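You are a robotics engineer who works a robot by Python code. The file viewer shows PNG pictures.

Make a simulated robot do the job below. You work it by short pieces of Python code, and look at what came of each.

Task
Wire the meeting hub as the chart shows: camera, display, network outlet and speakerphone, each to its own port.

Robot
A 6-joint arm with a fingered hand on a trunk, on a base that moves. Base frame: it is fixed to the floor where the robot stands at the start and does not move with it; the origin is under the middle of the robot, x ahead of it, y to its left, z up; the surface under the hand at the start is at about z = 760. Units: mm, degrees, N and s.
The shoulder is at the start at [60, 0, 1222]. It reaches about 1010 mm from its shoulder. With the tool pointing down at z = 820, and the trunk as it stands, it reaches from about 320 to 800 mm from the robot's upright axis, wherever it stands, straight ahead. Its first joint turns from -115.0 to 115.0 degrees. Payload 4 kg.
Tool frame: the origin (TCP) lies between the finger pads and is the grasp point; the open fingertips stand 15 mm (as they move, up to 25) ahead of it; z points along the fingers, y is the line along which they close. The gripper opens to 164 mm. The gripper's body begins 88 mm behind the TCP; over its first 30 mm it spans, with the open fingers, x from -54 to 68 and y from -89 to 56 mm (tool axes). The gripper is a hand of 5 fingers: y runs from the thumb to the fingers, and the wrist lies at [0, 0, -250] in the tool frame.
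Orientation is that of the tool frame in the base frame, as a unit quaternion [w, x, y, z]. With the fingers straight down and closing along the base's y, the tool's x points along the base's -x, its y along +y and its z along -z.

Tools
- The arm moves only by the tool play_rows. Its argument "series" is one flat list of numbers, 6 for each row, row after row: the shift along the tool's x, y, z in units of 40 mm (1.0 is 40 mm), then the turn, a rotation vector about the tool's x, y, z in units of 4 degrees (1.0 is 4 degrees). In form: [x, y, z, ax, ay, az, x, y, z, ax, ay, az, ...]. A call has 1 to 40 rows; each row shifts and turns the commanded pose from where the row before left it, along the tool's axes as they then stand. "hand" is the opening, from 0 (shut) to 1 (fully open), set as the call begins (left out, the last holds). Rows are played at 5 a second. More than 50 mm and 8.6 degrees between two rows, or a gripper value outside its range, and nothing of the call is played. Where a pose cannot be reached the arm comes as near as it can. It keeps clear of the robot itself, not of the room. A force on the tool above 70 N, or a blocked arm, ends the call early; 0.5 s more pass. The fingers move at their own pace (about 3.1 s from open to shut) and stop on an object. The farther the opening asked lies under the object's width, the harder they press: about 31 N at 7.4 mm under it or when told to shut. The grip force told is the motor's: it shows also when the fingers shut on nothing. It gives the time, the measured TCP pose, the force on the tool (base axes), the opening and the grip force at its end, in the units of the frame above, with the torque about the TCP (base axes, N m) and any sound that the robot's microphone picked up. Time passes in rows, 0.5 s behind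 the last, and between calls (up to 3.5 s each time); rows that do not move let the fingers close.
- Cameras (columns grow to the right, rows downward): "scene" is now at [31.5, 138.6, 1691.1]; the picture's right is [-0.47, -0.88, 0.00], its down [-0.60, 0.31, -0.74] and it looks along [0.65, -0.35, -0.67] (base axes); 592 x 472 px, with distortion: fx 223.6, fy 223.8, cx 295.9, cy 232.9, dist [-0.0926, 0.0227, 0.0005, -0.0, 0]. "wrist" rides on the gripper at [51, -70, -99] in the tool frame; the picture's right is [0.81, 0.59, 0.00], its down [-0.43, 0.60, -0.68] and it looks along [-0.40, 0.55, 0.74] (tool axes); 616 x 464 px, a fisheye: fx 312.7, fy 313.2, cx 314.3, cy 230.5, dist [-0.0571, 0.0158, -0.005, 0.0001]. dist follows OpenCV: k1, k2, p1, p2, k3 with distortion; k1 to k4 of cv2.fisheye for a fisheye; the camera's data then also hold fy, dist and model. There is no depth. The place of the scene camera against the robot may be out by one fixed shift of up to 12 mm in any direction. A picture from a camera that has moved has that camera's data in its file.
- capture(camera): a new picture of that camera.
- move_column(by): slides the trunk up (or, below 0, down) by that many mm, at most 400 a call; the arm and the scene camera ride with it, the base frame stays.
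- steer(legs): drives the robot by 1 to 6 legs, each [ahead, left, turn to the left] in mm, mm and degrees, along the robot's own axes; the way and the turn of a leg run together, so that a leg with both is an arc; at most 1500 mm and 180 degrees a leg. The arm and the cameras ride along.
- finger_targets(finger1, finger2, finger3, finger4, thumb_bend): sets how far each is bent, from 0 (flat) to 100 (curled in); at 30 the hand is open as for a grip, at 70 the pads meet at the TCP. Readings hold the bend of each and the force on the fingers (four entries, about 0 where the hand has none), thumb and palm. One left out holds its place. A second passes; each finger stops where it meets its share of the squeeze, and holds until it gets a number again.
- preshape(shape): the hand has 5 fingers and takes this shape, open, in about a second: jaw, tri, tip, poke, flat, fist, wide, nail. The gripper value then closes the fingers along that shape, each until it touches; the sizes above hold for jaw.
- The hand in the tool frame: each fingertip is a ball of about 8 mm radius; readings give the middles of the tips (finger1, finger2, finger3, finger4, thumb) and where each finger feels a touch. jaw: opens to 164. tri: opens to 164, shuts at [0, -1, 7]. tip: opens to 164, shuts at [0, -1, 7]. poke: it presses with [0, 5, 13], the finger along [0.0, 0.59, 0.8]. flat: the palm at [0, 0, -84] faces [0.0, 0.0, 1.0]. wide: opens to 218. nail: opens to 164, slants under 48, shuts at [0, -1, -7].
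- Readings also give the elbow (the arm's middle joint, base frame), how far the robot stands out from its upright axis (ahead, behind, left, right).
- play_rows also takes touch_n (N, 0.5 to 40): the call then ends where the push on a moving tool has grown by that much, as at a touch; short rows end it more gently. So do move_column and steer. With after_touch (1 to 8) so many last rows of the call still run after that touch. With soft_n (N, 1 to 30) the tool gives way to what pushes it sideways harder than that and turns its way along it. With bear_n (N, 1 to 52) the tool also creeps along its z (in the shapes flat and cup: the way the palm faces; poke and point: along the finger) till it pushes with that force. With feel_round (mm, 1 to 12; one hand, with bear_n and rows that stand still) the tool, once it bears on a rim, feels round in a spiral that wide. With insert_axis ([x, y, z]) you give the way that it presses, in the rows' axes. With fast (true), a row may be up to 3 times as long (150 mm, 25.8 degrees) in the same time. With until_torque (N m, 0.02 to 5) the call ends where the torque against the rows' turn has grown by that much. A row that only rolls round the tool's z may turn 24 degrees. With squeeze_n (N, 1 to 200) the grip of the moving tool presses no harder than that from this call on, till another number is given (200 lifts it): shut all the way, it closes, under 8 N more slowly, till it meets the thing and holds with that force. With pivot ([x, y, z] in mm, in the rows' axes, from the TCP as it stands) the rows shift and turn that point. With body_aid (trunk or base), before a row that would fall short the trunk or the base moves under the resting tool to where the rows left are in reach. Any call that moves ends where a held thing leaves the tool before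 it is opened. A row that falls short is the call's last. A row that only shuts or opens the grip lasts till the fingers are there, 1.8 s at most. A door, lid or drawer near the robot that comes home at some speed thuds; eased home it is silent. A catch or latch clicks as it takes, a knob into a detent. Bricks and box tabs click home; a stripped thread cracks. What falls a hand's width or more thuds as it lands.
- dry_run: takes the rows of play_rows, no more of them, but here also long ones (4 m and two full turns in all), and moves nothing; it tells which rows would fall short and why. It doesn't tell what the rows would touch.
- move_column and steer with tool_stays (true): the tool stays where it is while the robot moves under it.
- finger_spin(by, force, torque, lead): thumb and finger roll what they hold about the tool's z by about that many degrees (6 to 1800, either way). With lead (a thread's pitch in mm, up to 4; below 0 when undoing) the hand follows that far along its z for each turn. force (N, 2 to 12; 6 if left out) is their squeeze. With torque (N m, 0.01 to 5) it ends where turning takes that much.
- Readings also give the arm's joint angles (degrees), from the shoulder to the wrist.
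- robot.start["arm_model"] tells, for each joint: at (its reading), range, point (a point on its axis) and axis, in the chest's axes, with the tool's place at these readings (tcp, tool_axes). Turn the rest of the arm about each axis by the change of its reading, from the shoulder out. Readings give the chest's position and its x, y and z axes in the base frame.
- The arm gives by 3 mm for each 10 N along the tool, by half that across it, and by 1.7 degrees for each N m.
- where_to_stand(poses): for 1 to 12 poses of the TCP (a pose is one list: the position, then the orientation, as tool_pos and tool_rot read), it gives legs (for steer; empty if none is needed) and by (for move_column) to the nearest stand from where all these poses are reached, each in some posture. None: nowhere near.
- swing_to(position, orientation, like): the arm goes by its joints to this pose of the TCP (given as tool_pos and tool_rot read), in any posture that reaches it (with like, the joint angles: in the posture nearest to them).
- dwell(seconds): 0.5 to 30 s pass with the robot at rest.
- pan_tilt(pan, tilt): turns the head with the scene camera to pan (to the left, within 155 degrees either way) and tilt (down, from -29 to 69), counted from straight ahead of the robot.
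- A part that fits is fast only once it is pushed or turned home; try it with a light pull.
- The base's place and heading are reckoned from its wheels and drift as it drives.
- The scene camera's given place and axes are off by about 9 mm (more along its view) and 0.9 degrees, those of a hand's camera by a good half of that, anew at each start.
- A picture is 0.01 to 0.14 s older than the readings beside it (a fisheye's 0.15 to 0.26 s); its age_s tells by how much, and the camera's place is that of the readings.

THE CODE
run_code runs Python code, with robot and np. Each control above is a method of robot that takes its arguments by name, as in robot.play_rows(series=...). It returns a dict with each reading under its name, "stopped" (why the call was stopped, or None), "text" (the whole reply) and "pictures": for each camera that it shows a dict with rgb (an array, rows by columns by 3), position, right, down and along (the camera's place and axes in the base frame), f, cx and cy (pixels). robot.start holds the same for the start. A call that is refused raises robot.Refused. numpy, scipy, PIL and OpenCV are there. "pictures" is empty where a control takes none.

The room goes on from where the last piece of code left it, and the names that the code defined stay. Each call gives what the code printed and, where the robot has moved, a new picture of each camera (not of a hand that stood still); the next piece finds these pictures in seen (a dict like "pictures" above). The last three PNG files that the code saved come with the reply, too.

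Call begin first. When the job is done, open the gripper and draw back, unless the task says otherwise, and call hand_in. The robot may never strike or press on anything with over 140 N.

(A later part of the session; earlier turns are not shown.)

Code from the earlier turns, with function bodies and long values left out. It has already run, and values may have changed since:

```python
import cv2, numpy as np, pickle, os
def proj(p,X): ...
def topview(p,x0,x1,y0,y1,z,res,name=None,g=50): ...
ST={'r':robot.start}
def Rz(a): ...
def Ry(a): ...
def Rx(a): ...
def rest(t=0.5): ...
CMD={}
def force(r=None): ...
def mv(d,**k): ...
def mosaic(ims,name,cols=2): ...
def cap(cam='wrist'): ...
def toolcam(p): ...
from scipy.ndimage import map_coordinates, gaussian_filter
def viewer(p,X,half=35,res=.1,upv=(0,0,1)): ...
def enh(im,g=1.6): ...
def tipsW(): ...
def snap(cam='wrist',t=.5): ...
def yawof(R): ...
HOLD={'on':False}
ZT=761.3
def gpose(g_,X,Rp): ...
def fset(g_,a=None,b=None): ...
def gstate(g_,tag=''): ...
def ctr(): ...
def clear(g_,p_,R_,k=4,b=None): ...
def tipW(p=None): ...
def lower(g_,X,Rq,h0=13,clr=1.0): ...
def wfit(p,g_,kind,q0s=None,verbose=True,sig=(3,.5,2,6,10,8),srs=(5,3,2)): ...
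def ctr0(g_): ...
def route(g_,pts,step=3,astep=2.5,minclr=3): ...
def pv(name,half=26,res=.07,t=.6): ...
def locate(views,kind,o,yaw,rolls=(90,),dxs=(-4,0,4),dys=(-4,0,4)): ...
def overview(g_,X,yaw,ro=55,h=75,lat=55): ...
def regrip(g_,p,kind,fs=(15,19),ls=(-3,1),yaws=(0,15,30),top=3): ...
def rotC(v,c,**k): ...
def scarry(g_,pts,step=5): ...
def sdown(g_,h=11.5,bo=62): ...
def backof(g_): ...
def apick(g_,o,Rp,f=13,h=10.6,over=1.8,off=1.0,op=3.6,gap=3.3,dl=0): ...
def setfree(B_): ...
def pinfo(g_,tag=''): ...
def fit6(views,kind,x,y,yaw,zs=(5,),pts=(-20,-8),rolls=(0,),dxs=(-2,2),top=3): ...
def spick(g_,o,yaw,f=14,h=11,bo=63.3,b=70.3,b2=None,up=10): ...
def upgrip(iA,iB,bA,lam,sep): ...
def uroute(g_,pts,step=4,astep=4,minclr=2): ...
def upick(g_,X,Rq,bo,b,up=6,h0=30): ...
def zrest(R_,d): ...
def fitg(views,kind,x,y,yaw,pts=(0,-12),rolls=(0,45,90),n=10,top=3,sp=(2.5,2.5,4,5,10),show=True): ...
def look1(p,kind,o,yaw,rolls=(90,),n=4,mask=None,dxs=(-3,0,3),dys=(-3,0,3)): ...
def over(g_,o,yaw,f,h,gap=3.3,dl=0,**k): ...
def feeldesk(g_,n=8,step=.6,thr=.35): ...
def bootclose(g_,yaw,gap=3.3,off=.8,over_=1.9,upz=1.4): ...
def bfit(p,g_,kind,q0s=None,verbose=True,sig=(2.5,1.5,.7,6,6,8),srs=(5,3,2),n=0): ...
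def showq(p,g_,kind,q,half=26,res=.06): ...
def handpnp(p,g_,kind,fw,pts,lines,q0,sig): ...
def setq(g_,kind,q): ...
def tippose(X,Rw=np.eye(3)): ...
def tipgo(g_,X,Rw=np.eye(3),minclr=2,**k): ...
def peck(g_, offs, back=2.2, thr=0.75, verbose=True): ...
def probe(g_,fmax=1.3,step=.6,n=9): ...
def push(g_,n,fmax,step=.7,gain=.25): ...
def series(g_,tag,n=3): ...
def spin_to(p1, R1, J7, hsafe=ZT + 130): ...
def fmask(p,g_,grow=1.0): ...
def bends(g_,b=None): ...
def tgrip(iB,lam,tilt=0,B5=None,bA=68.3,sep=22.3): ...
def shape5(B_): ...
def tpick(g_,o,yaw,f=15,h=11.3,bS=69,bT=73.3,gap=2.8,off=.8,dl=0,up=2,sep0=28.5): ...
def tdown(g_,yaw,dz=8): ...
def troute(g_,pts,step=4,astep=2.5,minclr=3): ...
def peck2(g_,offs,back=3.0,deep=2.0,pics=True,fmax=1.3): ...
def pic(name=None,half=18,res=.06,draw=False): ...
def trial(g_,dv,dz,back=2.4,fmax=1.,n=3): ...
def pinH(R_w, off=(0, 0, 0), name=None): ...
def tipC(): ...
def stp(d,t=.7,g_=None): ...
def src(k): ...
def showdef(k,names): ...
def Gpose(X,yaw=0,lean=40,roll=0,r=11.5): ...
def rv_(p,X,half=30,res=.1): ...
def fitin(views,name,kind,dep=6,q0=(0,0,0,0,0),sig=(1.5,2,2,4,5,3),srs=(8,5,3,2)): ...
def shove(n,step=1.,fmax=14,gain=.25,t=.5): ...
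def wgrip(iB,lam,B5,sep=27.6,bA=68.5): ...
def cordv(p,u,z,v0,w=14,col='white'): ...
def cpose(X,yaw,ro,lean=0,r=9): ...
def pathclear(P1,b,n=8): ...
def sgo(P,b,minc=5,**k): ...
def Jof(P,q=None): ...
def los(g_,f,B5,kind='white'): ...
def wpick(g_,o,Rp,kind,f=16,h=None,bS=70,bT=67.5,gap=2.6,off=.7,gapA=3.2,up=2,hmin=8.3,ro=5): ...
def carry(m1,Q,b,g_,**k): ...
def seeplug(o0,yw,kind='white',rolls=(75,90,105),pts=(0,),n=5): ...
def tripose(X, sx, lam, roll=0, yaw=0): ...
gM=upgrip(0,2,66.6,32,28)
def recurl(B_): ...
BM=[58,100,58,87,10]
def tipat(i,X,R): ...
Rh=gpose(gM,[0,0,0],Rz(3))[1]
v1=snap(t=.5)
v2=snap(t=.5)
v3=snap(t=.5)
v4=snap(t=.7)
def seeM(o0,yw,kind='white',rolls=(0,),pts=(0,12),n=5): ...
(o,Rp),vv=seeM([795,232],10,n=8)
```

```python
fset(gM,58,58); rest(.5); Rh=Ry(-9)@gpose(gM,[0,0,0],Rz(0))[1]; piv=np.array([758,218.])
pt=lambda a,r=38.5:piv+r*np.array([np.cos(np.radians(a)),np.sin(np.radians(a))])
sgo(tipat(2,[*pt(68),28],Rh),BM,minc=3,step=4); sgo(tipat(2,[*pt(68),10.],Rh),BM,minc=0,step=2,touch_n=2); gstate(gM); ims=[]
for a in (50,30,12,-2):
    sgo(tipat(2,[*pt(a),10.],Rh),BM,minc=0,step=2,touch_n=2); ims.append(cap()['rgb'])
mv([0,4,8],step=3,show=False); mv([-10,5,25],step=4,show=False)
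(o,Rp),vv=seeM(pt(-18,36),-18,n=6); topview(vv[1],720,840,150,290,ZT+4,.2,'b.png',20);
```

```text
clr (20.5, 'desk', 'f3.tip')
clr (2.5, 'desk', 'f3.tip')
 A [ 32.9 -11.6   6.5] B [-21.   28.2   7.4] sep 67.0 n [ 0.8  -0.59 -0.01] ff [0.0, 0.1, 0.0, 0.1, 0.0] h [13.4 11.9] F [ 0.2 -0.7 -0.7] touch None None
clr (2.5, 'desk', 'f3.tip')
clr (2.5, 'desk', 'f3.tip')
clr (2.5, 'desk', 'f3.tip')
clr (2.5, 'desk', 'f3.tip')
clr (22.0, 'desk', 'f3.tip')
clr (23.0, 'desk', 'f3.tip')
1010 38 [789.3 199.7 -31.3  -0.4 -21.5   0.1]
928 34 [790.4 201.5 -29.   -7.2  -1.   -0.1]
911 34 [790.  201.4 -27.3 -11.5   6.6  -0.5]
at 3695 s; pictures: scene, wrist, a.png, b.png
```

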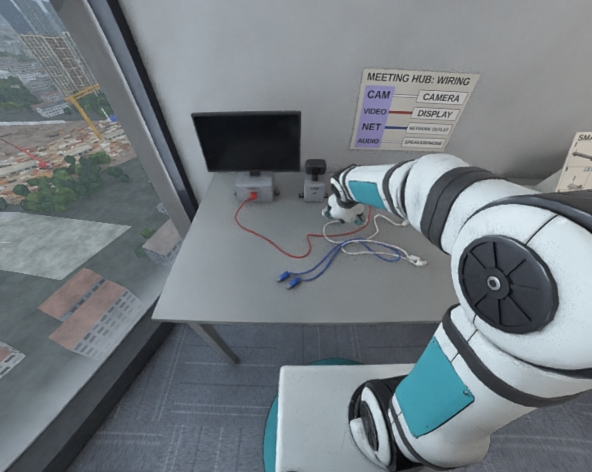

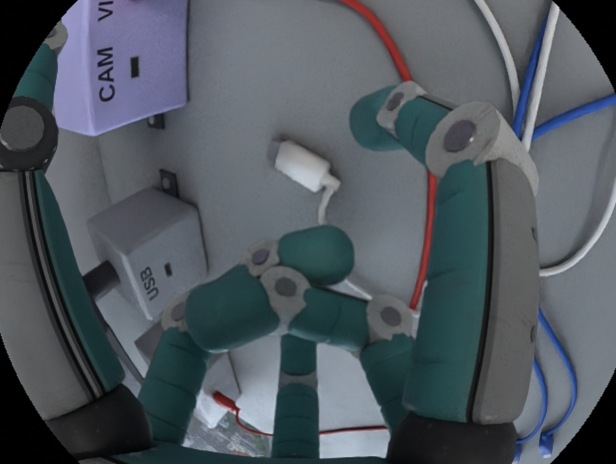

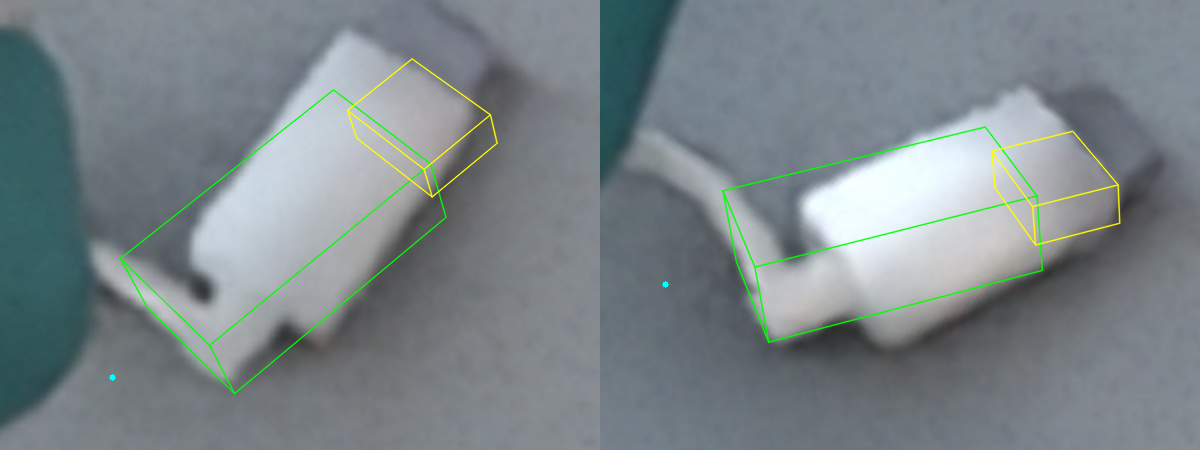

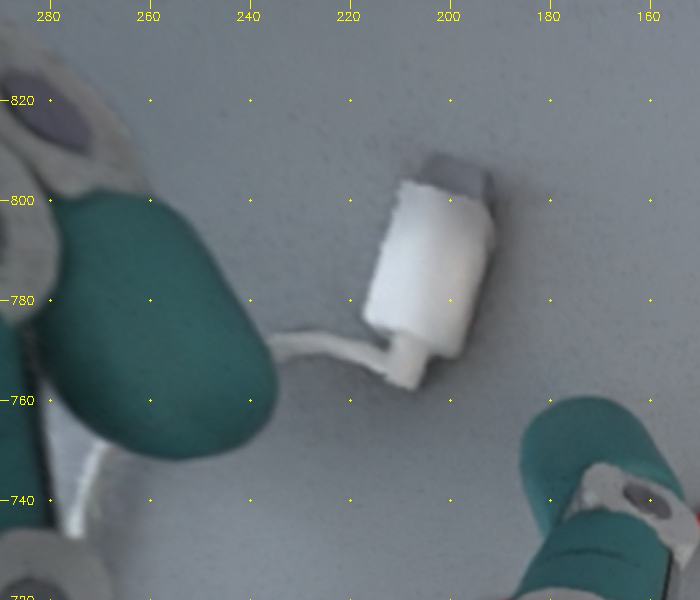

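```python
o,Rp=fitg(list(vv),'white',799,201,-14,pts=(0,),rolls=(0,),n=4,show=False); yw=yawof(Rp); X=o+Rp@[-15,0,0]; X[2]=ZT+9.6
gM['B5']=[63.5,100,63.5,87,10]
print(clear(gM,*gpose(gM,X,Rz(yw)),k=2))
def lightpick(g_,X,yw,bo=63.6,b=67.7,lean=0):
    upick(g_,X,Rz(yw)@Ry(-lean),bo,bo,up=0,h0=24)
    for i in range(6):
        if force()[2]>.9: break
        mv([0,0,-.6],step=1,show=False); rest(.5)
    gstate(g_,f'touch{i}'); fset(g_,b,b); rest(.6); gstate(g_,'shut')
    for i in range(3): mv([0,0,4],step=1,show=False); rest(.5); gstate(g_,'lift')
lightpick(gM,X,yw,lean=6); p=snap(t=.5)
```

```text
2180 75 [798.7 200.2 -16.4  -1.1  -2.   -0.4]
2061 71 [798.7 200.2 -16.3  -1.4  -1.6  -0.4]
2031 70 [798.7 200.2 -16.3  -1.6  -1.7  -0.4]
[(0.4, 'desk', 'f3.tip'), (38.6, 'hub', 'f5.tip')]
[(0.1, 'desk', 'f3.tip'), (44.9, 'hub', 'f5.tip'), (92.7, 'cambase', 'f4.1')]
err [0.3 0.1 0.8]
down A [20.6 -7.9  7. ] B [-12.3  18.    6.5] sep 41.9 n [ 0.79 -0.62  0.01] ff [0.4, 0.0, 0.1, 0.1, 0.0] h [8.9 7.8] F [-0.4  0.   1. ] touch [21.5, -1.3, 16.2] None
shut A [20.7 -7.6  6.6] B [-12.3  18.    6.5] sep 41.8 n [ 0.79 -0.61  0.  ] ff [1.0, 0.0, 0.0, 0.1, 0.0] h [9.3 8.1] F [-0.2 -0.2  0.8] touch [20.7, -2.4, 16.2] None
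touch1 A [19.7 -5.7  7.4] B [-13.5  18.1   6.9] sep 40.9 n [ 0.81 -0.58  0.01] ff [0.5, 0.0, 3.0, 0.0, 0.0] h [8.2 8.3] F [-0.  -0.6  3.5] touch [19.3, -1.2, 15.6] [-7.7, 18.7, 16.7]
shut A [15.4 -5.1  6.5] B [-8.7  9.6  8. ] sep 28.3 n [ 0.85 -0.52 -0.05] ff [2.4, 0.1, 3.0, 0.1, 0.1] h [9.8 9.7] F [-0.1 -0.1  1.7] touch [10.3, -0.5, 7.8] [-3.4, 10.3, 10.9]
lift A [14.6 -5.   8.1] B [-8.  12.   8.2] sep 28.3 n [ 0.8 -0.6 -0. ] ff [1.9, 0.0, 2.0, 0.0, 0.0] h [11.2 10.5] F [ 0.2 -0.1 -0.4] touch [10.3, -0.5, 9.4] [-2.8, 8.7, 8.6]
lift A [14.6 -5.   8.1] B [-8.  12.   8.2] sep 28.3 n [ 0.8 -0.6 -0. ] ff [1.8, 0.1, 2.0, 0.0, 0.0] h [16.9 16.2] F [ 0.3  0.2 -0.2] touch [10.2, -0.7, 8.7] [-2.9, 9.4, 9.0]
lift A [14.6 -5.   8.1] B [-8.  12.   8.2] sep 28.3 n [ 0.8 -0.6 -0. ] ff [1.9, 0.0, 1.9, 0.0, 0.0] h [20.1 19.4] F [-0.3 -0.2 -0.3] touch [9.7, -1.3, 9.0] [-2.8, 9.4, 9.0]
at 3711 s; pictures: scene, wrist
```

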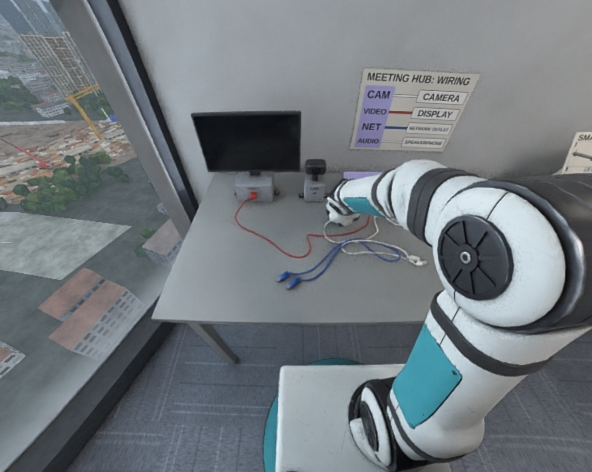

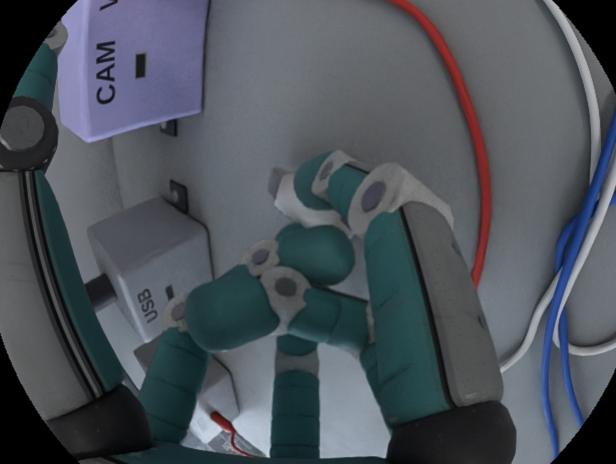

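```python
BH=[67,100,67,87,10]; HOLD['on']=False
def redat(p,v,u0,w=16,z=2.5):
    us=np.arange(u0-w,u0+w,.1); uv=proj(p,np.c_[us,np.full_like(us,v),np.full_like(us,ZT+z)]); I=p['rgb'].astype(float); G=gaussian_filter(I[...,0]-I[...,1],.5)
    pr=map_coordinates(G,[uv[:,1],uv[:,0]],order=1); m=np.clip(pr-pr.max()*.5,0,None); return ((us*m).sum()/m.sum()).round(1),pr.max().round()
print([(v,redat(p,v,725)) for v in (160,170,180,190,200)]); print([(v,redat(vv[1],v,725)) for v in (190,200,210,220)])
u1,u2=redat(p,170,725)[0],redat(p,190,725)[0]; yc=np.degrees(np.arctan2(u1-u2,20)); Xc=np.array([(u1+u2)/2,180.]); print(yc,Xc)
yc=min(yc,8); tgt=Xc+10*np.array([np.cos(np.radians(yc)),np.sin(np.radians(yc))])
carry([*tgt,21],Rz(yc-yw),BH,gM); yw=yc; p=snap(t=.5); m=tipsW()[[0,2]].mean(0); print(m-[0,0,ZT]); topview(p,680,780,130,230,ZT+3,.16,'b.png',10);
```

```text
[(160, (np.float64(729.2), np.float64(86.0))), (170, (np.float64(724.1), np.float64(88.0))), (180, (np.float64(720.1), np.float64(90.0))), (190, (np.float64(717.2), np.float64(88.0))), (200, (np.float64(714.9), np.float64(87.0)))]
[(190, (np.float64(718.4), np.float64(63.0))), (200, (np.float64(715.5), np.float64(105.0))), (210, (np.float64(713.4), np.float64(100.0))), (220, (np.float64(711.9), np.float64(99.0)))]
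19.034434354835135 [720.65 180.  ]
clr (12.9, 'desk', 'f3.tip')
Traceback (most recent call last):
  File "code418", line 3, in carry
    k.setdefault('step',4); k.setdefault('astep',3); sgo((np.array(m1,float)+[0,0,ZT]+Q@(CMD['p']-m),Q@CMD['R']),b,**k); rest(.5); gstate(g_); print(ST['r']['joint angles'])
                                                     ~~~^^^^^^^^^^^^^^^^^^^^^^^^^^^^^^^^^^^^^^^^^^^^^^^^^^^^^^^^^^^^^^^
  File "code399", line 6, in sgo
    k.setdefault('step',6); k.setdefault('astep',4); k.setdefault('show',False); return go(*P,**k)
                                                                                        ~~^^^^^^^^
  File "code77", line 5, in go
    if check and (np.linalg.norm(p_-CMD['p'])>25 or np.linalg.norm(rv(R_@CMD['R'].T))>8): ok(dry(p_,R_))
                                                                                          ~~^^^^^^^^^^^^
  File "code64", line 3, in ok
    if 'every row' not in t: raise RuntimeError(t)
                             ^^^^^^^^^^^^^^^^^^^^^
RuntimeError: would fall short: row 3 (row 3: joint 6 at its end (1 is at the shoulder); short by 6.0 mm and 3.0 degrees; another posture of the arm reaches the last pose; with body_aid the robot looks for a place from which the rows are in reach)
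at 3711 s; pictures: scene, wrist
```

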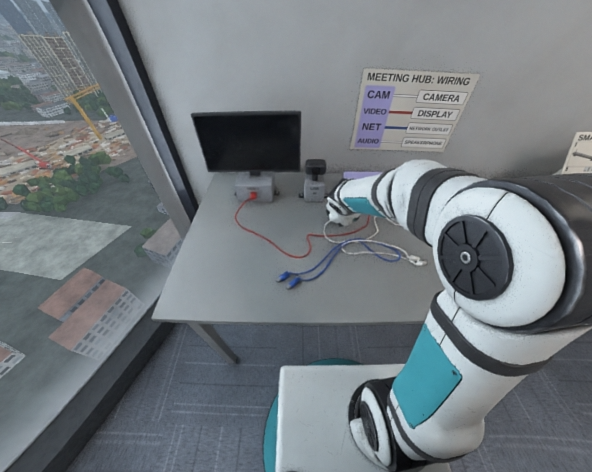

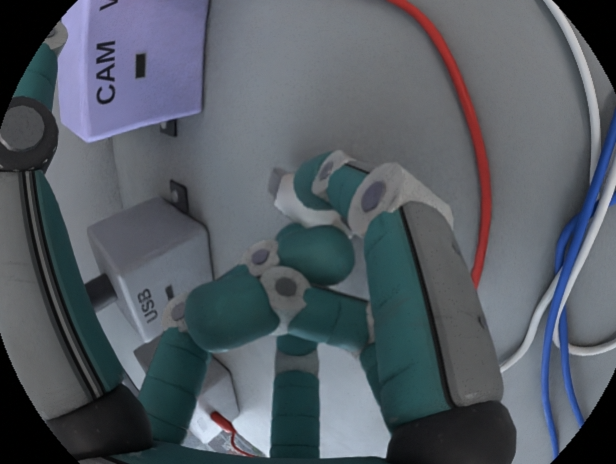

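```python
Q=Rz(2)@Ry(10)@Rz(-yw); tgt=[722,226,21]
carry(tgt,Q,BH,gM); yw=2; p=snap(t=.5); m=tipsW()[[0,2]].mean(0); print(m-[0,0,ZT]); print([(v,redat(p,v,715)) for v in (170,180,190,200,205)]); topview(p,670,770,170,270,ZT+3,.16,'b.png',10);
```

```text
clr (12.8, 'desk', 'f3.tip')
 A [14.6 -5.   8.1] B [-8.  12.   8.2] sep 28.3 n [ 0.8 -0.6 -0. ] ff [2.0, 0.0, 2.0, 0.0, 0.0] h [21.6 21.1] F [ 0.3 -0.4 -0.4] touch [9.8, -0.7, 9.6] [-2.9, 8.9, 8.8]
[-5.0, 0.1, 0.0, 125.5, -3.1, 26.0, -139.6]
[721.81 226.94  21.37]
code451:4: RuntimeWarning: invalid value encountered in scalar divide
  pr=map_coordinates(G,[uv[:,1],uv[:,0]],order=1); m=np.clip(pr-pr.max()*.5,0,None); return ((us*m).sum()/m.sum()).round(1),pr.max().round()
[(170, (np.float64(724.4), np.float64(97.0))), (180, (np.float64(720.4), np.float64(91.0))), (190, (np.float64(717.4), np.float64(90.0))), (200, (np.float64(715.0), np.float64(90.0))), (205, (np.float64(nan), np.float64(-1.0)))]
at 3716 s; pictures: scene, wrist, b.png
```

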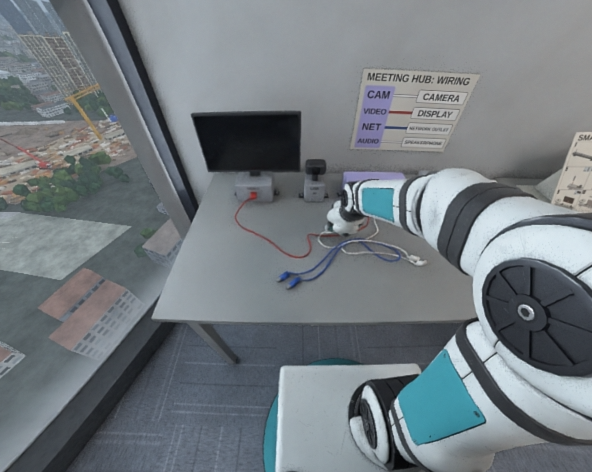

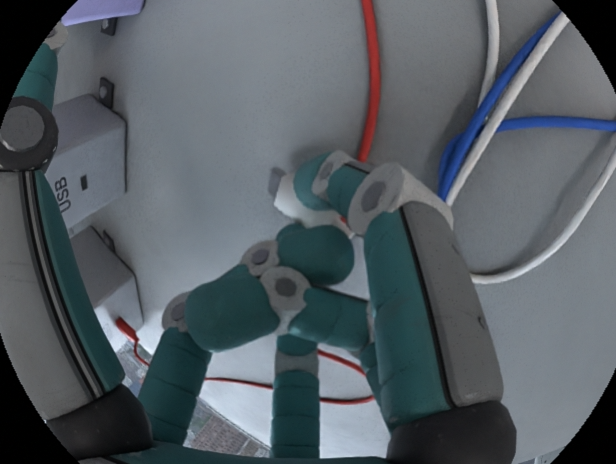

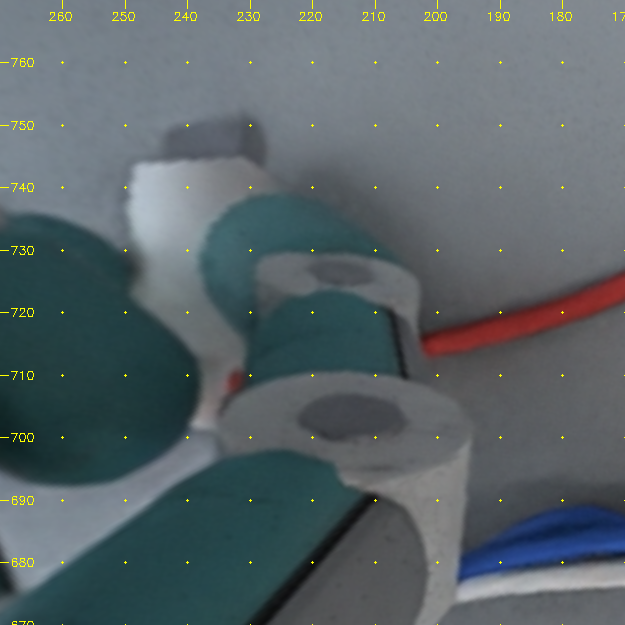

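```python
mv([-1.5,0,-6],step=1.5,show=False); rest(.5); gstate(gM); ims=[viewer(cap(),m*[1,1,0]+[6,0,ZT+8],30,.1,upv=(1,0,0))[0]]
for i in range(10):
    mv([0,0,-1],step=1,show=False); rest(.5); gstate(gM,str(i)); h=tipsW()[[0,2],2].mean()-ZT
    if force()[2]>5 or not(min(ST['r']['finger forces'][0],ST['r']['finger forces'][2])>.5): break
    if h<7.8: break
ims.append(viewer(cap(),m*[1,1,0]+[6,0,ZT+8],30,.1,upv=(1,0,0))[0]); mosaic(ims,'a.png',2)
```

```text
A [14.6 -5.   8.1] B [-8.  12.   8.2] sep 28.3 n [ 0.8 -0.6 -0. ] ff [1.9, 0.0, 1.9, 0.0, 0.0] h [16.3 15.8] F [-0.1 -0.  -0.1] touch [9.7, -1.7, 8.8] [-2.9, 9.7, 8.6]
0 A [14.6 -5.   8.1] B [-8.  12.   8.2] sep 28.3 n [ 0.8 -0.6 -0. ] ff [1.9, 0.0, 1.9, 0.1, 0.1] h [12.9 12.4] F [ 0.1  0.1 -0.1] touch [9.6, -0.7, 10.0] [-2.3, 9.4, 8.7]
1 A [14.6 -5.   8.1] B [-8.  12.   8.2] sep 28.3 n [ 0.8 -0.6 -0. ] ff [1.8, 0.0, 1.9, 0.0, 0.1] h [12.9 12.4] F [ 0.2  0.  -0.1] touch [9.7, -1.4, 8.9] [-2.8, 9.7, 8.2]
2 A [14.6 -5.   8.1] B [-8.  12.   8.2] sep 28.3 n [ 0.8 -0.6 -0. ] ff [1.9, 0.0, 2.0, 0.0, 0.1] h [12.  11.5] F [-0.2  0.2 -0.5] touch [9.2, -1.0, 8.7] [-3.0, 8.5, 9.1]
3 A [14.6 -5.   8.1] B [-8.  12.   8.2] sep 28.3 n [ 0.8 -0.6 -0. ] ff [2.0, 0.1, 2.0, 0.1, 0.0] h [12.  11.5] F [ 0.3 -0.2  0.9] touch [10.8, -0.8, 9.3] [-2.7, 8.9, 8.7]
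4 A [15.1 -5.   6.8] B [-8.  12.   8.2] sep 28.7 n [ 0.8  -0.59 -0.05] ff [2.0, 0.0, 2.0, 0.0, 0.1] h [11.3  9.8] F [0.2 0.2 0.2] touch [10.1, -1.3, 8.7] [-2.9, 9.1, 9.2]
5 A [15.1 -5.   6.8] B [-8.  12.   8.2] sep 28.7 n [ 0.8  -0.59 -0.05] ff [2.1, 0.0, 2.2, 0.1, 0.0] h [9.8 8.3] F [ 0.1 -0.   0.4] touch [10.0, -1.3, 9.7] [-3.7, 8.9, 8.2]
6 A [15.1 -5.   6.8] B [-8.5 11.3  8.5] sep 28.7 n [ 0.82 -0.57 -0.06] ff [2.0, 0.0, 3.7, 0.0, 0.0] h [10.5  9.2] F [-0.5  0.   2. ] touch [10.5, -1.0, 8.8] [-4.2, 10.7, 12.0]
7 A [15.1 -5.   6.8] B [-9.  11.7  7. ] sep 29.3 n [ 0.82 -0.57 -0.01] ff [2.7, 0.1, 5.3, 0.0, 0.0] h [10.1 10.1] F [-0.8  0.3  3.7] touch [9.8, -1.0, 9.6] [-4.3, 10.8, 11.8]
8 A [14.  -5.   7.1] B [-9.  11.7  7. ] sep 28.4 n [ 0.81 -0.59  0.  ] ff [4.7, 0.1, 5.5, 0.0, 0.0] h [8.2 8. ] F [-0.4 -0.1  5.6] touch [11.7, -1.7, 11.5] [-4.1, 10.6, 11.8]
at 3726 s; pictures: scene, wrist, a.png
```

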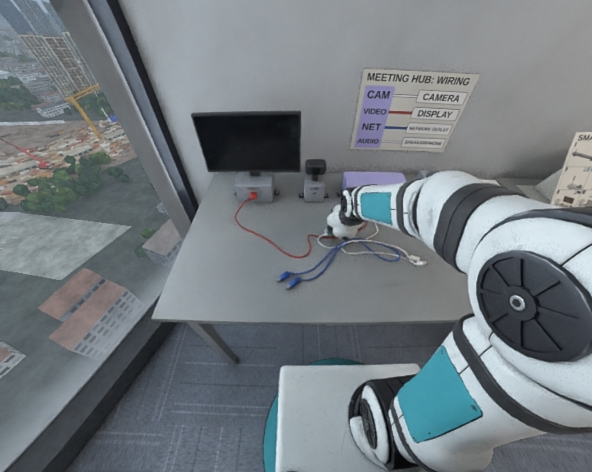

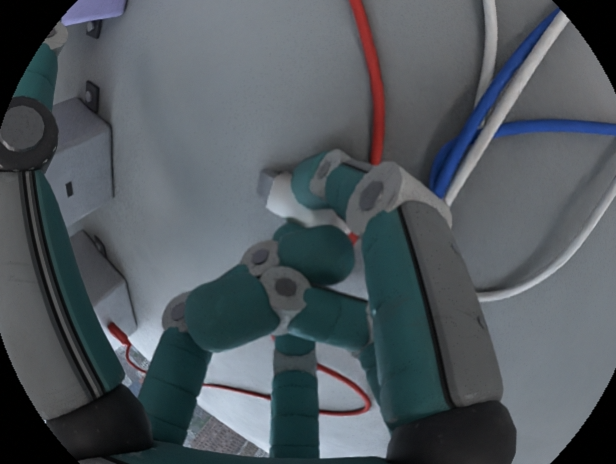

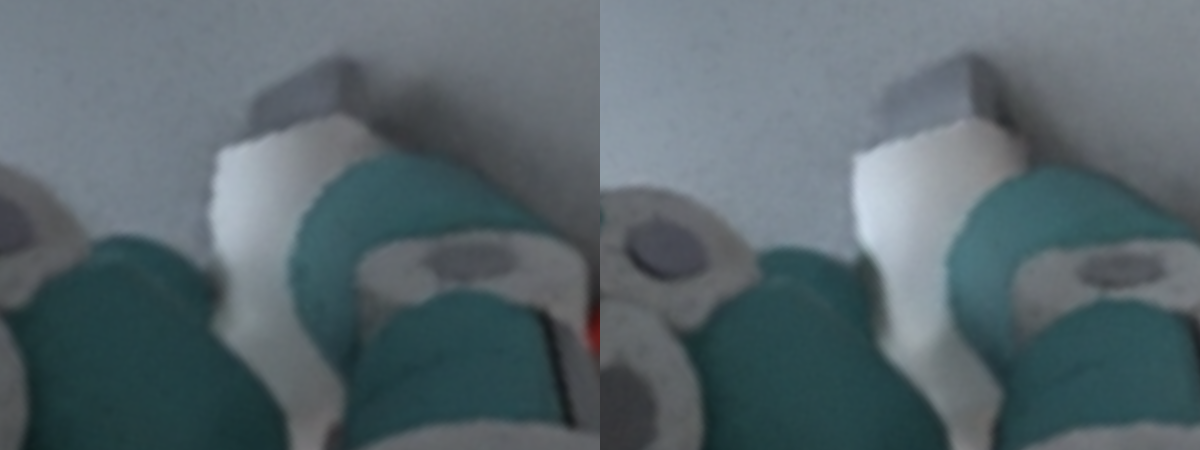

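```python
mv([0,0,2.2],step=1,show=False); rest(.5); gstate(gM)
fset(gM,71,71); rest(.6); gstate(gM,'shut'); rest(.6); gstate(gM,'shut')
for i in range(3): mv([1,0,5],step=1.5,show=False); rest(.5); gstate(gM,'lift')
p=snap(t=.5); print(ST['r']['bend'])
im=bfit(p,gM,'white',[[f,0,z,0,pt,0] for f in (14,16) for z,pt in ((0,6),(-1.5,6),(0,14))],sig=(2.5,.5,1.5,3,6,4),n=4); mosaic([im],'a.png',1)
```

```text
A [13.7 -5.2  8.1] B [-9.5 12.   7.5] sep 28.9 n [ 0.8  -0.6   0.02] ff [2.1, 0.0, 3.1, 0.0, 0.0] h [8.6 8.8] F [-0.1  0.1  1.6] touch [10.2, -1.1, 9.1] [-3.3, 10.3, 11.9]
shut A [13.7 -5.4  8.6] B [-8.7 10.5  8.9] sep 27.5 n [ 0.82 -0.58 -0.01] ff [5.3, 0.0, 6.8, 0.0, 0.0] h [9.8 9.5] F [-1.5  1.1  4. ] touch [8.6, -2.0, 9.5] [-4.3, 8.3, 11.9]
shut A [13.7 -5.4  8.6] B [-8.7 10.5  8.9] sep 27.5 n [ 0.82 -0.58 -0.01] ff [5.4, 0.0, 6.7, 0.0, 0.1] h [9.9 9.6] F [-1.6  0.2  4.6] touch [9.4, -1.1, 9.6] [-4.9, 8.5, 12.0]
lift A [13.7 -5.4  8.6] B [-8.3 10.1 10. ] sep 26.9 n [ 0.82 -0.58 -0.05] ff [3.7, 0.1, 3.8, 0.0, 0.0] h [12.5 11.2] F [-0.  -0.4  0.2] touch [9.8, -2.1, 10.3] [-3.9, 7.7, 11.5]
lift A [13.7 -5.4  8.6] B [-8.3 10.1 10. ] sep 26.9 n [ 0.82 -0.58 -0.05] ff [3.8, 0.0, 3.7, 0.0, 0.0] h [18.7 17.4] F [ 0.  -0.4 -0. ] touch [9.7, -1.9, 10.9] [-3.4, 7.8, 11.9]
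lift A [13.7 -5.4  8.6] B [-8.3 10.1 10. ] sep 26.9 n [ 0.82 -0.58 -0.05] ff [3.8, 0.1, 3.4, 0.1, 0.0] h [24.4 23.1] F [ 0.1  0.6 -0.5] touch [10.1, -0.9, 11.5] [-2.4, 8.2, 12.4]
[70.0, 100.0, 70.0, 86.0, 14.0]
[(88, 4, [17.8, -0.1, 0.2, 1.7, 16.9, 1.7]), (71, 3, [17.2, -0.1, -0.0, 0.5, 14.2, -1.2]), (71, 3, [17.3, -0.0, -0.0, 0.6, 14.3, -1.5])] world ypr [ 3.9 20.7  1.6]
at 3735 s; pictures: scene, wrist, a.png
```

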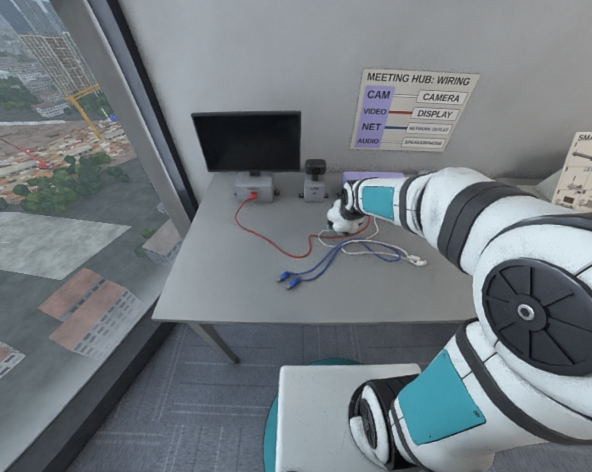

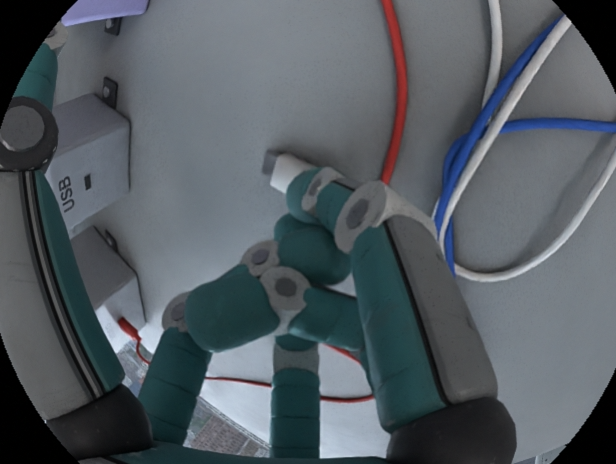

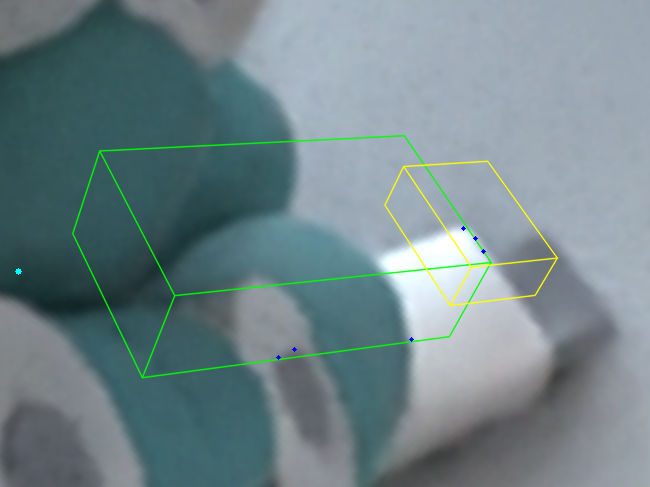

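```python
im=bfit(p,gM,'white',[[f,0,z,0,pt,0] for f in (16,19) for z in (0,-5) for pt in (30,45,58)],sig=(3,.5,2,3,8,4),n=5); mosaic([im],'a.png',1); print((tipW()-[0,0,ZT]).round(1))
```

```text
[(90, 4, [18.3, -0.3, -0.0, 5.8, 19.4, 1.7]), (73, 3, [18.5, -0.4, -0.5, 7.0, 16.3, 8.7]), (30, 2, [16.6, 0.1, -1.3, 6.3, 25.8, 1.6])] world ypr [ 8.1 23.1  1.9]
[749.5 227.9  16.3]
at 3735 s; pictures: a.png
```

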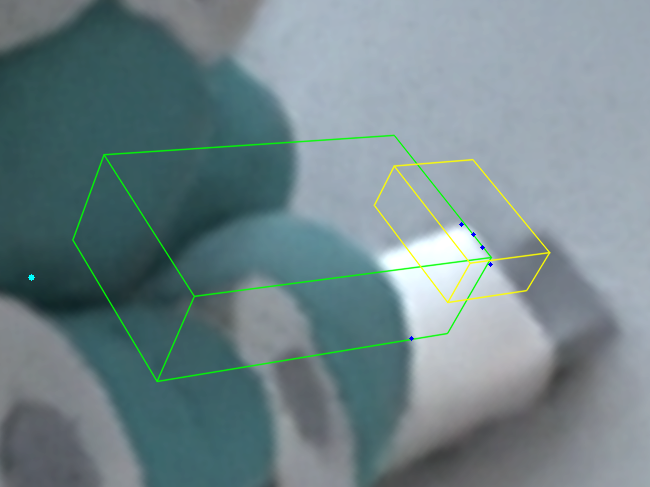

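```python
p1=p; mv([0,0,8],step=2,show=False); p2=snap(t=.6); gstate(gM)
X=np.array([735,228,ZT+8]); mosaic([viewer(p_,X,36,.1,upv=(1,0,0))[0] for p_ in (p1,p2)],'a.png',2)
```

```text
A [ 7.4 -2.8  6.1] B [-2.6  5.8  6.3] sep 13.2 n [ 0.76 -0.65 -0.02] ff [0.1, 0.1, 0.0, 0.0, 0.1] h [33.6 32.8] F [-0.2 -0.   0. ] touch None None
at 3737 s; pictures: scene, wrist, a.png
```

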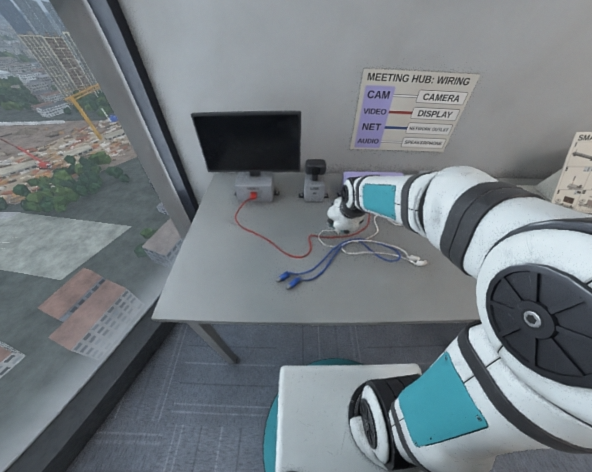

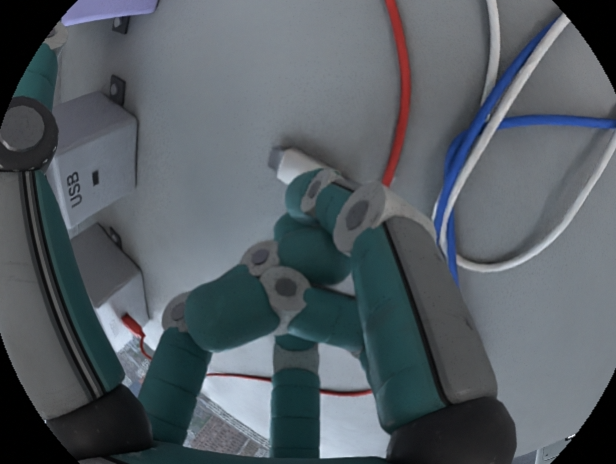

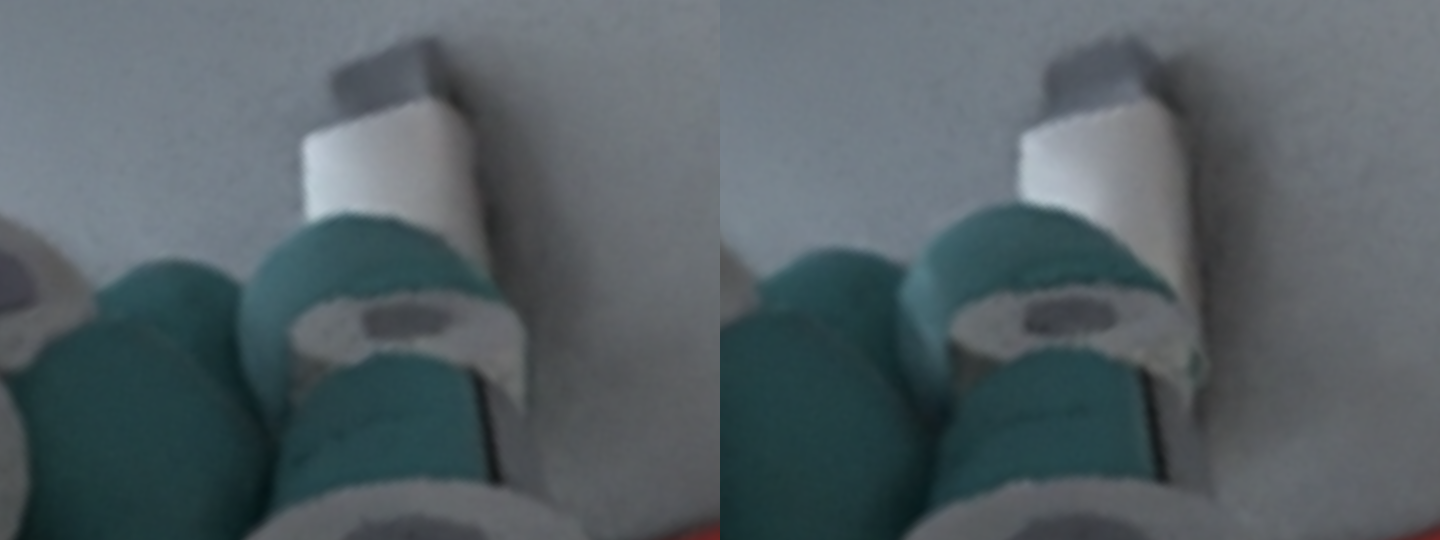

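```python
b=[50,100,55,87,10]; fset(gM,50,55); o0=np.array([742,226,ZT])
sgo(gpose(gM,o0+[-18,-4,48],Ry(10)@Rx(-20)),b); a_=snap(t=.7)
sgo(gpose(gM,o0+[-26,-12,42],Ry(10)@Rx(4)),b); b_=snap(t=.7)
o,Rp,ims=fit6([a_,b_],'white',742,226,0,zs=(4.5,),pts=(4,12),rolls=(0,),dxs=(-3,1)); mosaic(ims,'a.png',2)
print([(v,redat(b_,v,712)) for v in (200,210,240)],[(f,(o+Rp@[-f,0,0]-[0,0,ZT]).round(1)) for f in (17,20,28)])
```

```text
clr (20.2, 'desk', 'f3.tip')
clr (25.8, 'desk', 'f3.tip')
1310 48 [743.  227.3   4.9   4.   -1.1   1.7]
1207 43 [742.9 227.5   4.7   3.5   0.1   2.3]
1054 39 [742.  227.7   4.2   4.2  -0.8   1.1]
[(200, (np.float64(704.8), np.float64(80.0))), (210, (np.float64(702.7), np.float64(87.0))), (240, (np.float64(699.9), np.float64(78.0)))] [(17, array([726.1, 226.2,   5.2])), (20, array([723.1, 225.9,   5.3])), (28, array([715.1, 225.4,   5.4]))]
at 3743 s; pictures: scene, wrist, a.png
```

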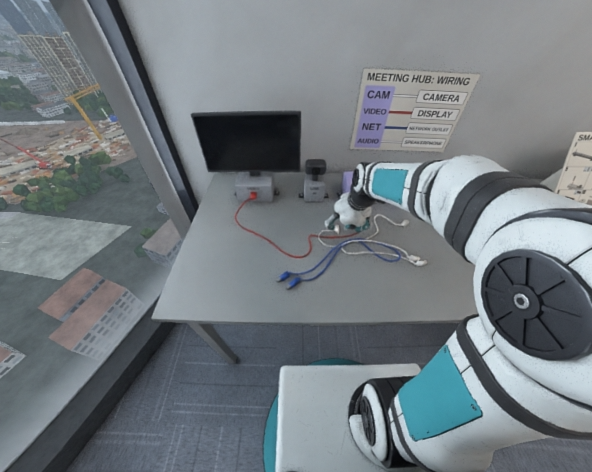

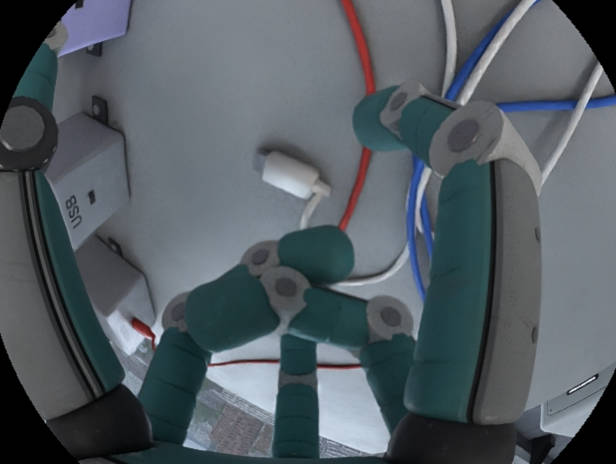

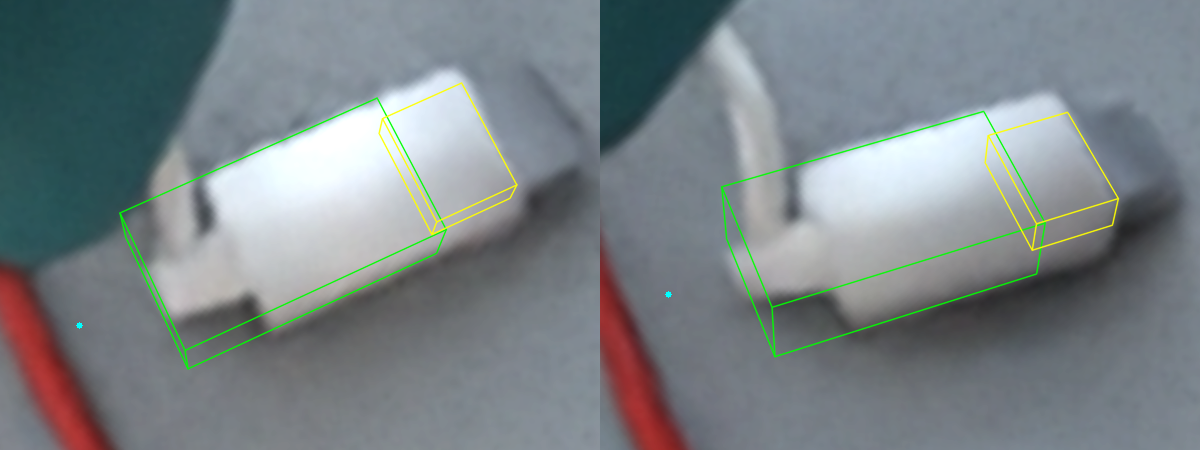

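```python
o,Rp=fitg([a_,b_],'white',751.5,228,4,pts=(0,),rolls=(0,),n=3,show=False); yw=yawof(Rp); X=o+Rp@[-14,0,0]; X[2]=ZT+9.4
gM['B5']=[63.5,100,63.5,87,10]
lightpick(gM,X,yw-3,lean=-8); yw-=3
assert min(ST['r']['finger forces'][0],ST['r']['finger forces'][2])>.8
carry([725,222,25],Rz(-42-yw),BH,gM); yw=-42
carry([690,200,27],np.eye(3),BH,gM); carry([704,210,20],np.eye(3),BH,gM); p=snap(t=.5)
topview(p,660,760,160,260,ZT+3,.16,'b.png',10);
```

```text
1846 65 [751.8 228.3   3.3  -1.2   1.9  -0.7]
1846 65 [751.8 228.3   3.3  -1.2   1.9  -0.7]
1846 65 [751.8 228.3   3.3  -1.1   1.9  -0.7]
[(0.4, 'desk', 'f3.tip'), (56.7, 'hub', 'f5.tip'), (112.5, 'cambase', 'f5.tip')]
err [-0.   0.2 -0.9]
down A [21.9 -7.3  6.6] B [-13.2  18.1   6. ] sep 43.3 n [ 0.81 -0.59  0.01] ff [0.1, 0.1, 0.0, 0.0, 0.0] h [8.5 9.1] F [-0.  -0.1  0.2] touch None None
shut A [21.9 -7.3  6.6] B [-13.2  18.1   6. ] sep 43.3 n [ 0.81 -0.59  0.01] ff [0.1, 0.0, 0.0, 0.0, 0.1] h [8.5 9.1] F [0.1 0.  0. ] touch None None
touch3 A [20.9 -7.1  6.9] B [-12.9  17.9   7.2] sep 42.0 n [ 0.8  -0.59 -0.01] ff [1.6, 0.0, 0.6, 0.0, 0.0] h [8.6 8.2] F [ 0.3 -0.5  1.4] touch [21.2, -2.2, 16.5] [-7.3, 19.3, 16.7]
shut A [13.6 -3.2  7.9] B [-10.1  12.5   8.1] sep 28.4 n [ 0.83 -0.55 -0.01] ff [3.8, 0.0, 1.4, 0.0, 0.1] h [8.6 8.9] F [-0.5 -0.4  3. ] touch [12.4, 0.8, 14.5] [-5.1, 8.3, 8.9]
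lift A [14.7 -3.3  9.4] B [-9.6 14.4  8.4] sep 30.1 n [ 0.81 -0.59  0.03] ff [1.6, 0.0, 1.5, 0.0, 0.0] h [ 9.2 10.1] F [-0.6 -0.3 -0.2] touch [9.1, 2.0, 10.9] [-5.0, 9.9, 10.2]
lift A [14.7 -3.3  9.4] B [-9.6 14.4  8.4] sep 30.1 n [ 0.81 -0.59  0.03] ff [1.3, 0.1, 1.3, 0.0, 0.0] h [13.4 14.3] F [-0.4 -0.1 -0.3] touch [8.5, 1.7, 10.3] [-4.5, 10.1, 9.9]
lift A [14.7 -3.3  9.4] B [-9.6 14.4  8.4] sep 30.1 n [ 0.81 -0.59  0.03] ff [1.2, 0.0, 1.5, 0.0, 0.0] h [18.5 19.4] F [ 0.1  0.1 -0.2] touch [8.3, 1.9, 10.5] [-4.0, 10.7, 9.6]
clr (13.2, 'desk', 'f3.tip')
 A [14.7 -3.3  9.4] B [-9.6 14.4  8.4] sep 30.1 n [ 0.81 -0.59  0.03] ff [1.2, 0.1, 1.3, 0.1, 0.0] h [23.1 23.8] F [ 0.3 -0.1 -0.1] touch [8.8, 2.5, 11.0] [-4.8, 9.8, 9.5]
[-12.7, 7.5, 0.0, 114.7, -26.8, 46.6, -73.3]
clr (19.6, 'desk', 'f3.tip')
 A [14.7 -3.3  9.4] B [-9.6 14.4  8.4] sep 30.1 n [ 0.81 -0.59  0.03] ff [1.3, 0.0, 1.4, 0.0, 0.0] h [28.4 29.2] F [-0.2 -0.3 -0.2] touch [8.7, 1.7, 10.3] [-5.2, 10.7, 9.4]
[-10.8, 1.4, 0.0, 121.4, -26.7, 45.4, -75.0]
clr (14.3, 'desk', 'f3.tip')
 A [14.7 -3.3  9.4] B [-9.6 14.4  8.4] sep 30.1 n [ 0.81 -0.59  0.03] ff [1.3, 0.0, 1.5, 0.0, 0.0] h [20.4 21.2] F [-0.2  0.1 -0.1] touch [8.8, 2.2, 10.7] [-4.9, 9.8, 10.4]
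[-11.7, 4.3, 0.0, 119.2, -27.2, 45.1, -73.5]
at 3769 s; pictures: scene, wrist, b.png
```

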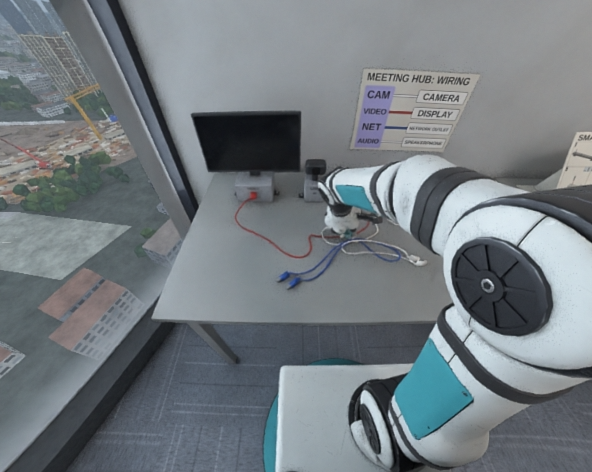

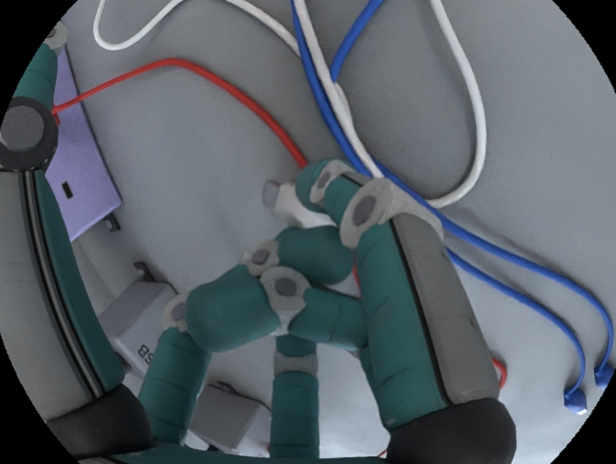

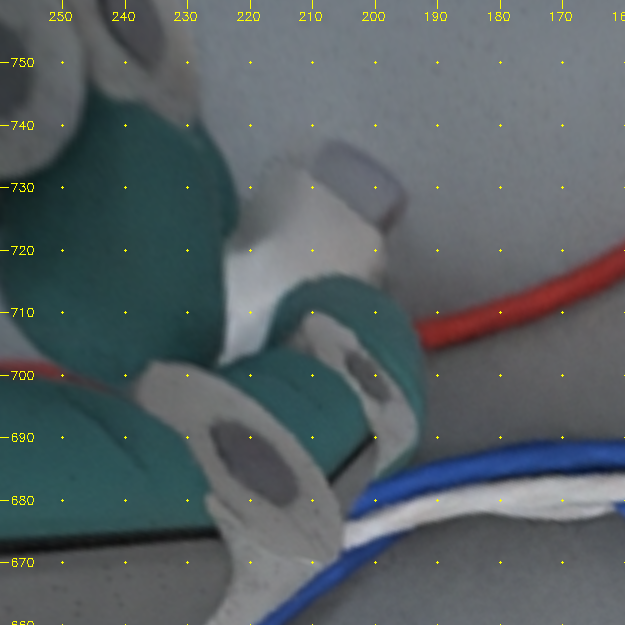

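```python
def hv(p,g_=None,half=24,res=.08):
    g_=g_ or gM; tc=toolcam(p); X=g_['C']+g_['M']@[12,0,0]; return enh(viewer(tc,X,half,res,upv=tuple(g_['M'][:,0]))[0],1.1)
mv([-1.5,0,-5],step=1.5,show=False); ims=[hv(snap(t=.5))]; gstate(gM); z0=CMD['p'][2]
for i in range(8):
    mv([0,0,-1],step=1,show=False); rest(.5); gstate(gM,str(i)); h=tipsW()[[0,2],2].mean()-ZT
    if i in(2,4): ims.append(hv(cap()))
    if force()[2]>3 or (i>=5 and h<9.2): break
ims.append(hv(cap())); mosaic(ims,'a.png',2)
```

```text
A [14.7 -3.3  9.4] B [-9.6 14.4  8.4] sep 30.1 n [ 0.81 -0.59  0.03] ff [1.3, 0.1, 1.4, 0.1, 0.1] h [14.7 15.5] F [ 0.3 -0.1  0.2] touch [8.7, 1.7, 11.7] [-5.5, 10.6, 9.8]
0 A [14.7 -3.3  9.4] B [-9.6 14.4  8.4] sep 30.1 n [ 0.81 -0.59  0.03] ff [1.3, 0.1, 1.4, 0.0, 0.0] h [13.8 14.6] F [-0.2 -0.1  0. ] touch [8.6, 1.8, 11.2] [-5.2, 10.2, 10.0]
1 A [13.6 -2.9  9.3] B [-9.6 14.4  8.4] sep 29.0 n [ 0.8  -0.6   0.03] ff [1.4, 0.1, 1.4, 0.0, 0.0] h [13.8 14.3] F [0.2 0.3 0. ] touch [9.5, 1.8, 10.5] [-5.2, 10.1, 9.9]
2 A [13.6 -2.9  9.3] B [-9.6 14.4  8.4] sep 29.0 n [ 0.8  -0.6   0.03] ff [1.5, 0.1, 1.7, 0.0, 0.0] h [13.4 13.9] F [-0.1  0.2  0.7] touch [9.5, 1.5, 11.1] [-5.0, 10.4, 10.5]
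3 A [13.6 -2.9  9.3] B [-9.6 14.4  8.4] sep 29.0 n [ 0.8  -0.6   0.03] ff [1.6, 0.0, 1.7, 0.0, 0.0] h [12.7 13.2] F [-0.1 -0.1  0.5] touch [8.4, 1.8, 11.4] [-5.1, 10.0, 9.9]
4 A [12.5 -2.4  8.8] B [-10.5  13.8   7.2] sep 28.2 n [ 0.82 -0.57  0.06] ff [1.6, 0.0, 1.6, 0.0, 0.1] h [10.6 12.1] F [-0.5 -0.1  0.9] touch [7.9, 0.4, 10.7] [-5.9, 10.3, 9.8]
5 A [12.5 -2.4  8.8] B [-10.5  13.8   7.2] sep 28.2 n [ 0.82 -0.57  0.06] ff [1.7, 0.0, 1.7, 0.1, 0.1] h [10.3 11.8] F [-0.1 -0.2  0.5] touch [9.0, 1.1, 10.0] [-5.0, 10.0, 10.2]
6 A [12.5 -2.4  8.8] B [-10.5  13.8   7.2] sep 28.2 n [ 0.82 -0.57  0.06] ff [1.6, 0.0, 1.5, 0.1, 0.1] h [ 9.7 11.2] F [-0.2  0.3  0.6] touch [8.7, 1.2, 9.7] [-5.0, 10.4, 10.2]
7 A [12.9 -4.4  8.8] B [-10.9  13.4   8.9] sep 29.7 n [ 0.8 -0.6 -0. ] ff [3.3, 0.1, 1.9, 0.0, 0.0] h [8.7 8.3] F [-0.4  0.3  2.2] touch [10.8, 1.5, 13.1] [-6.8, 10.8, 10.9]
at 3779 s; pictures: scene, wrist, a.png
```

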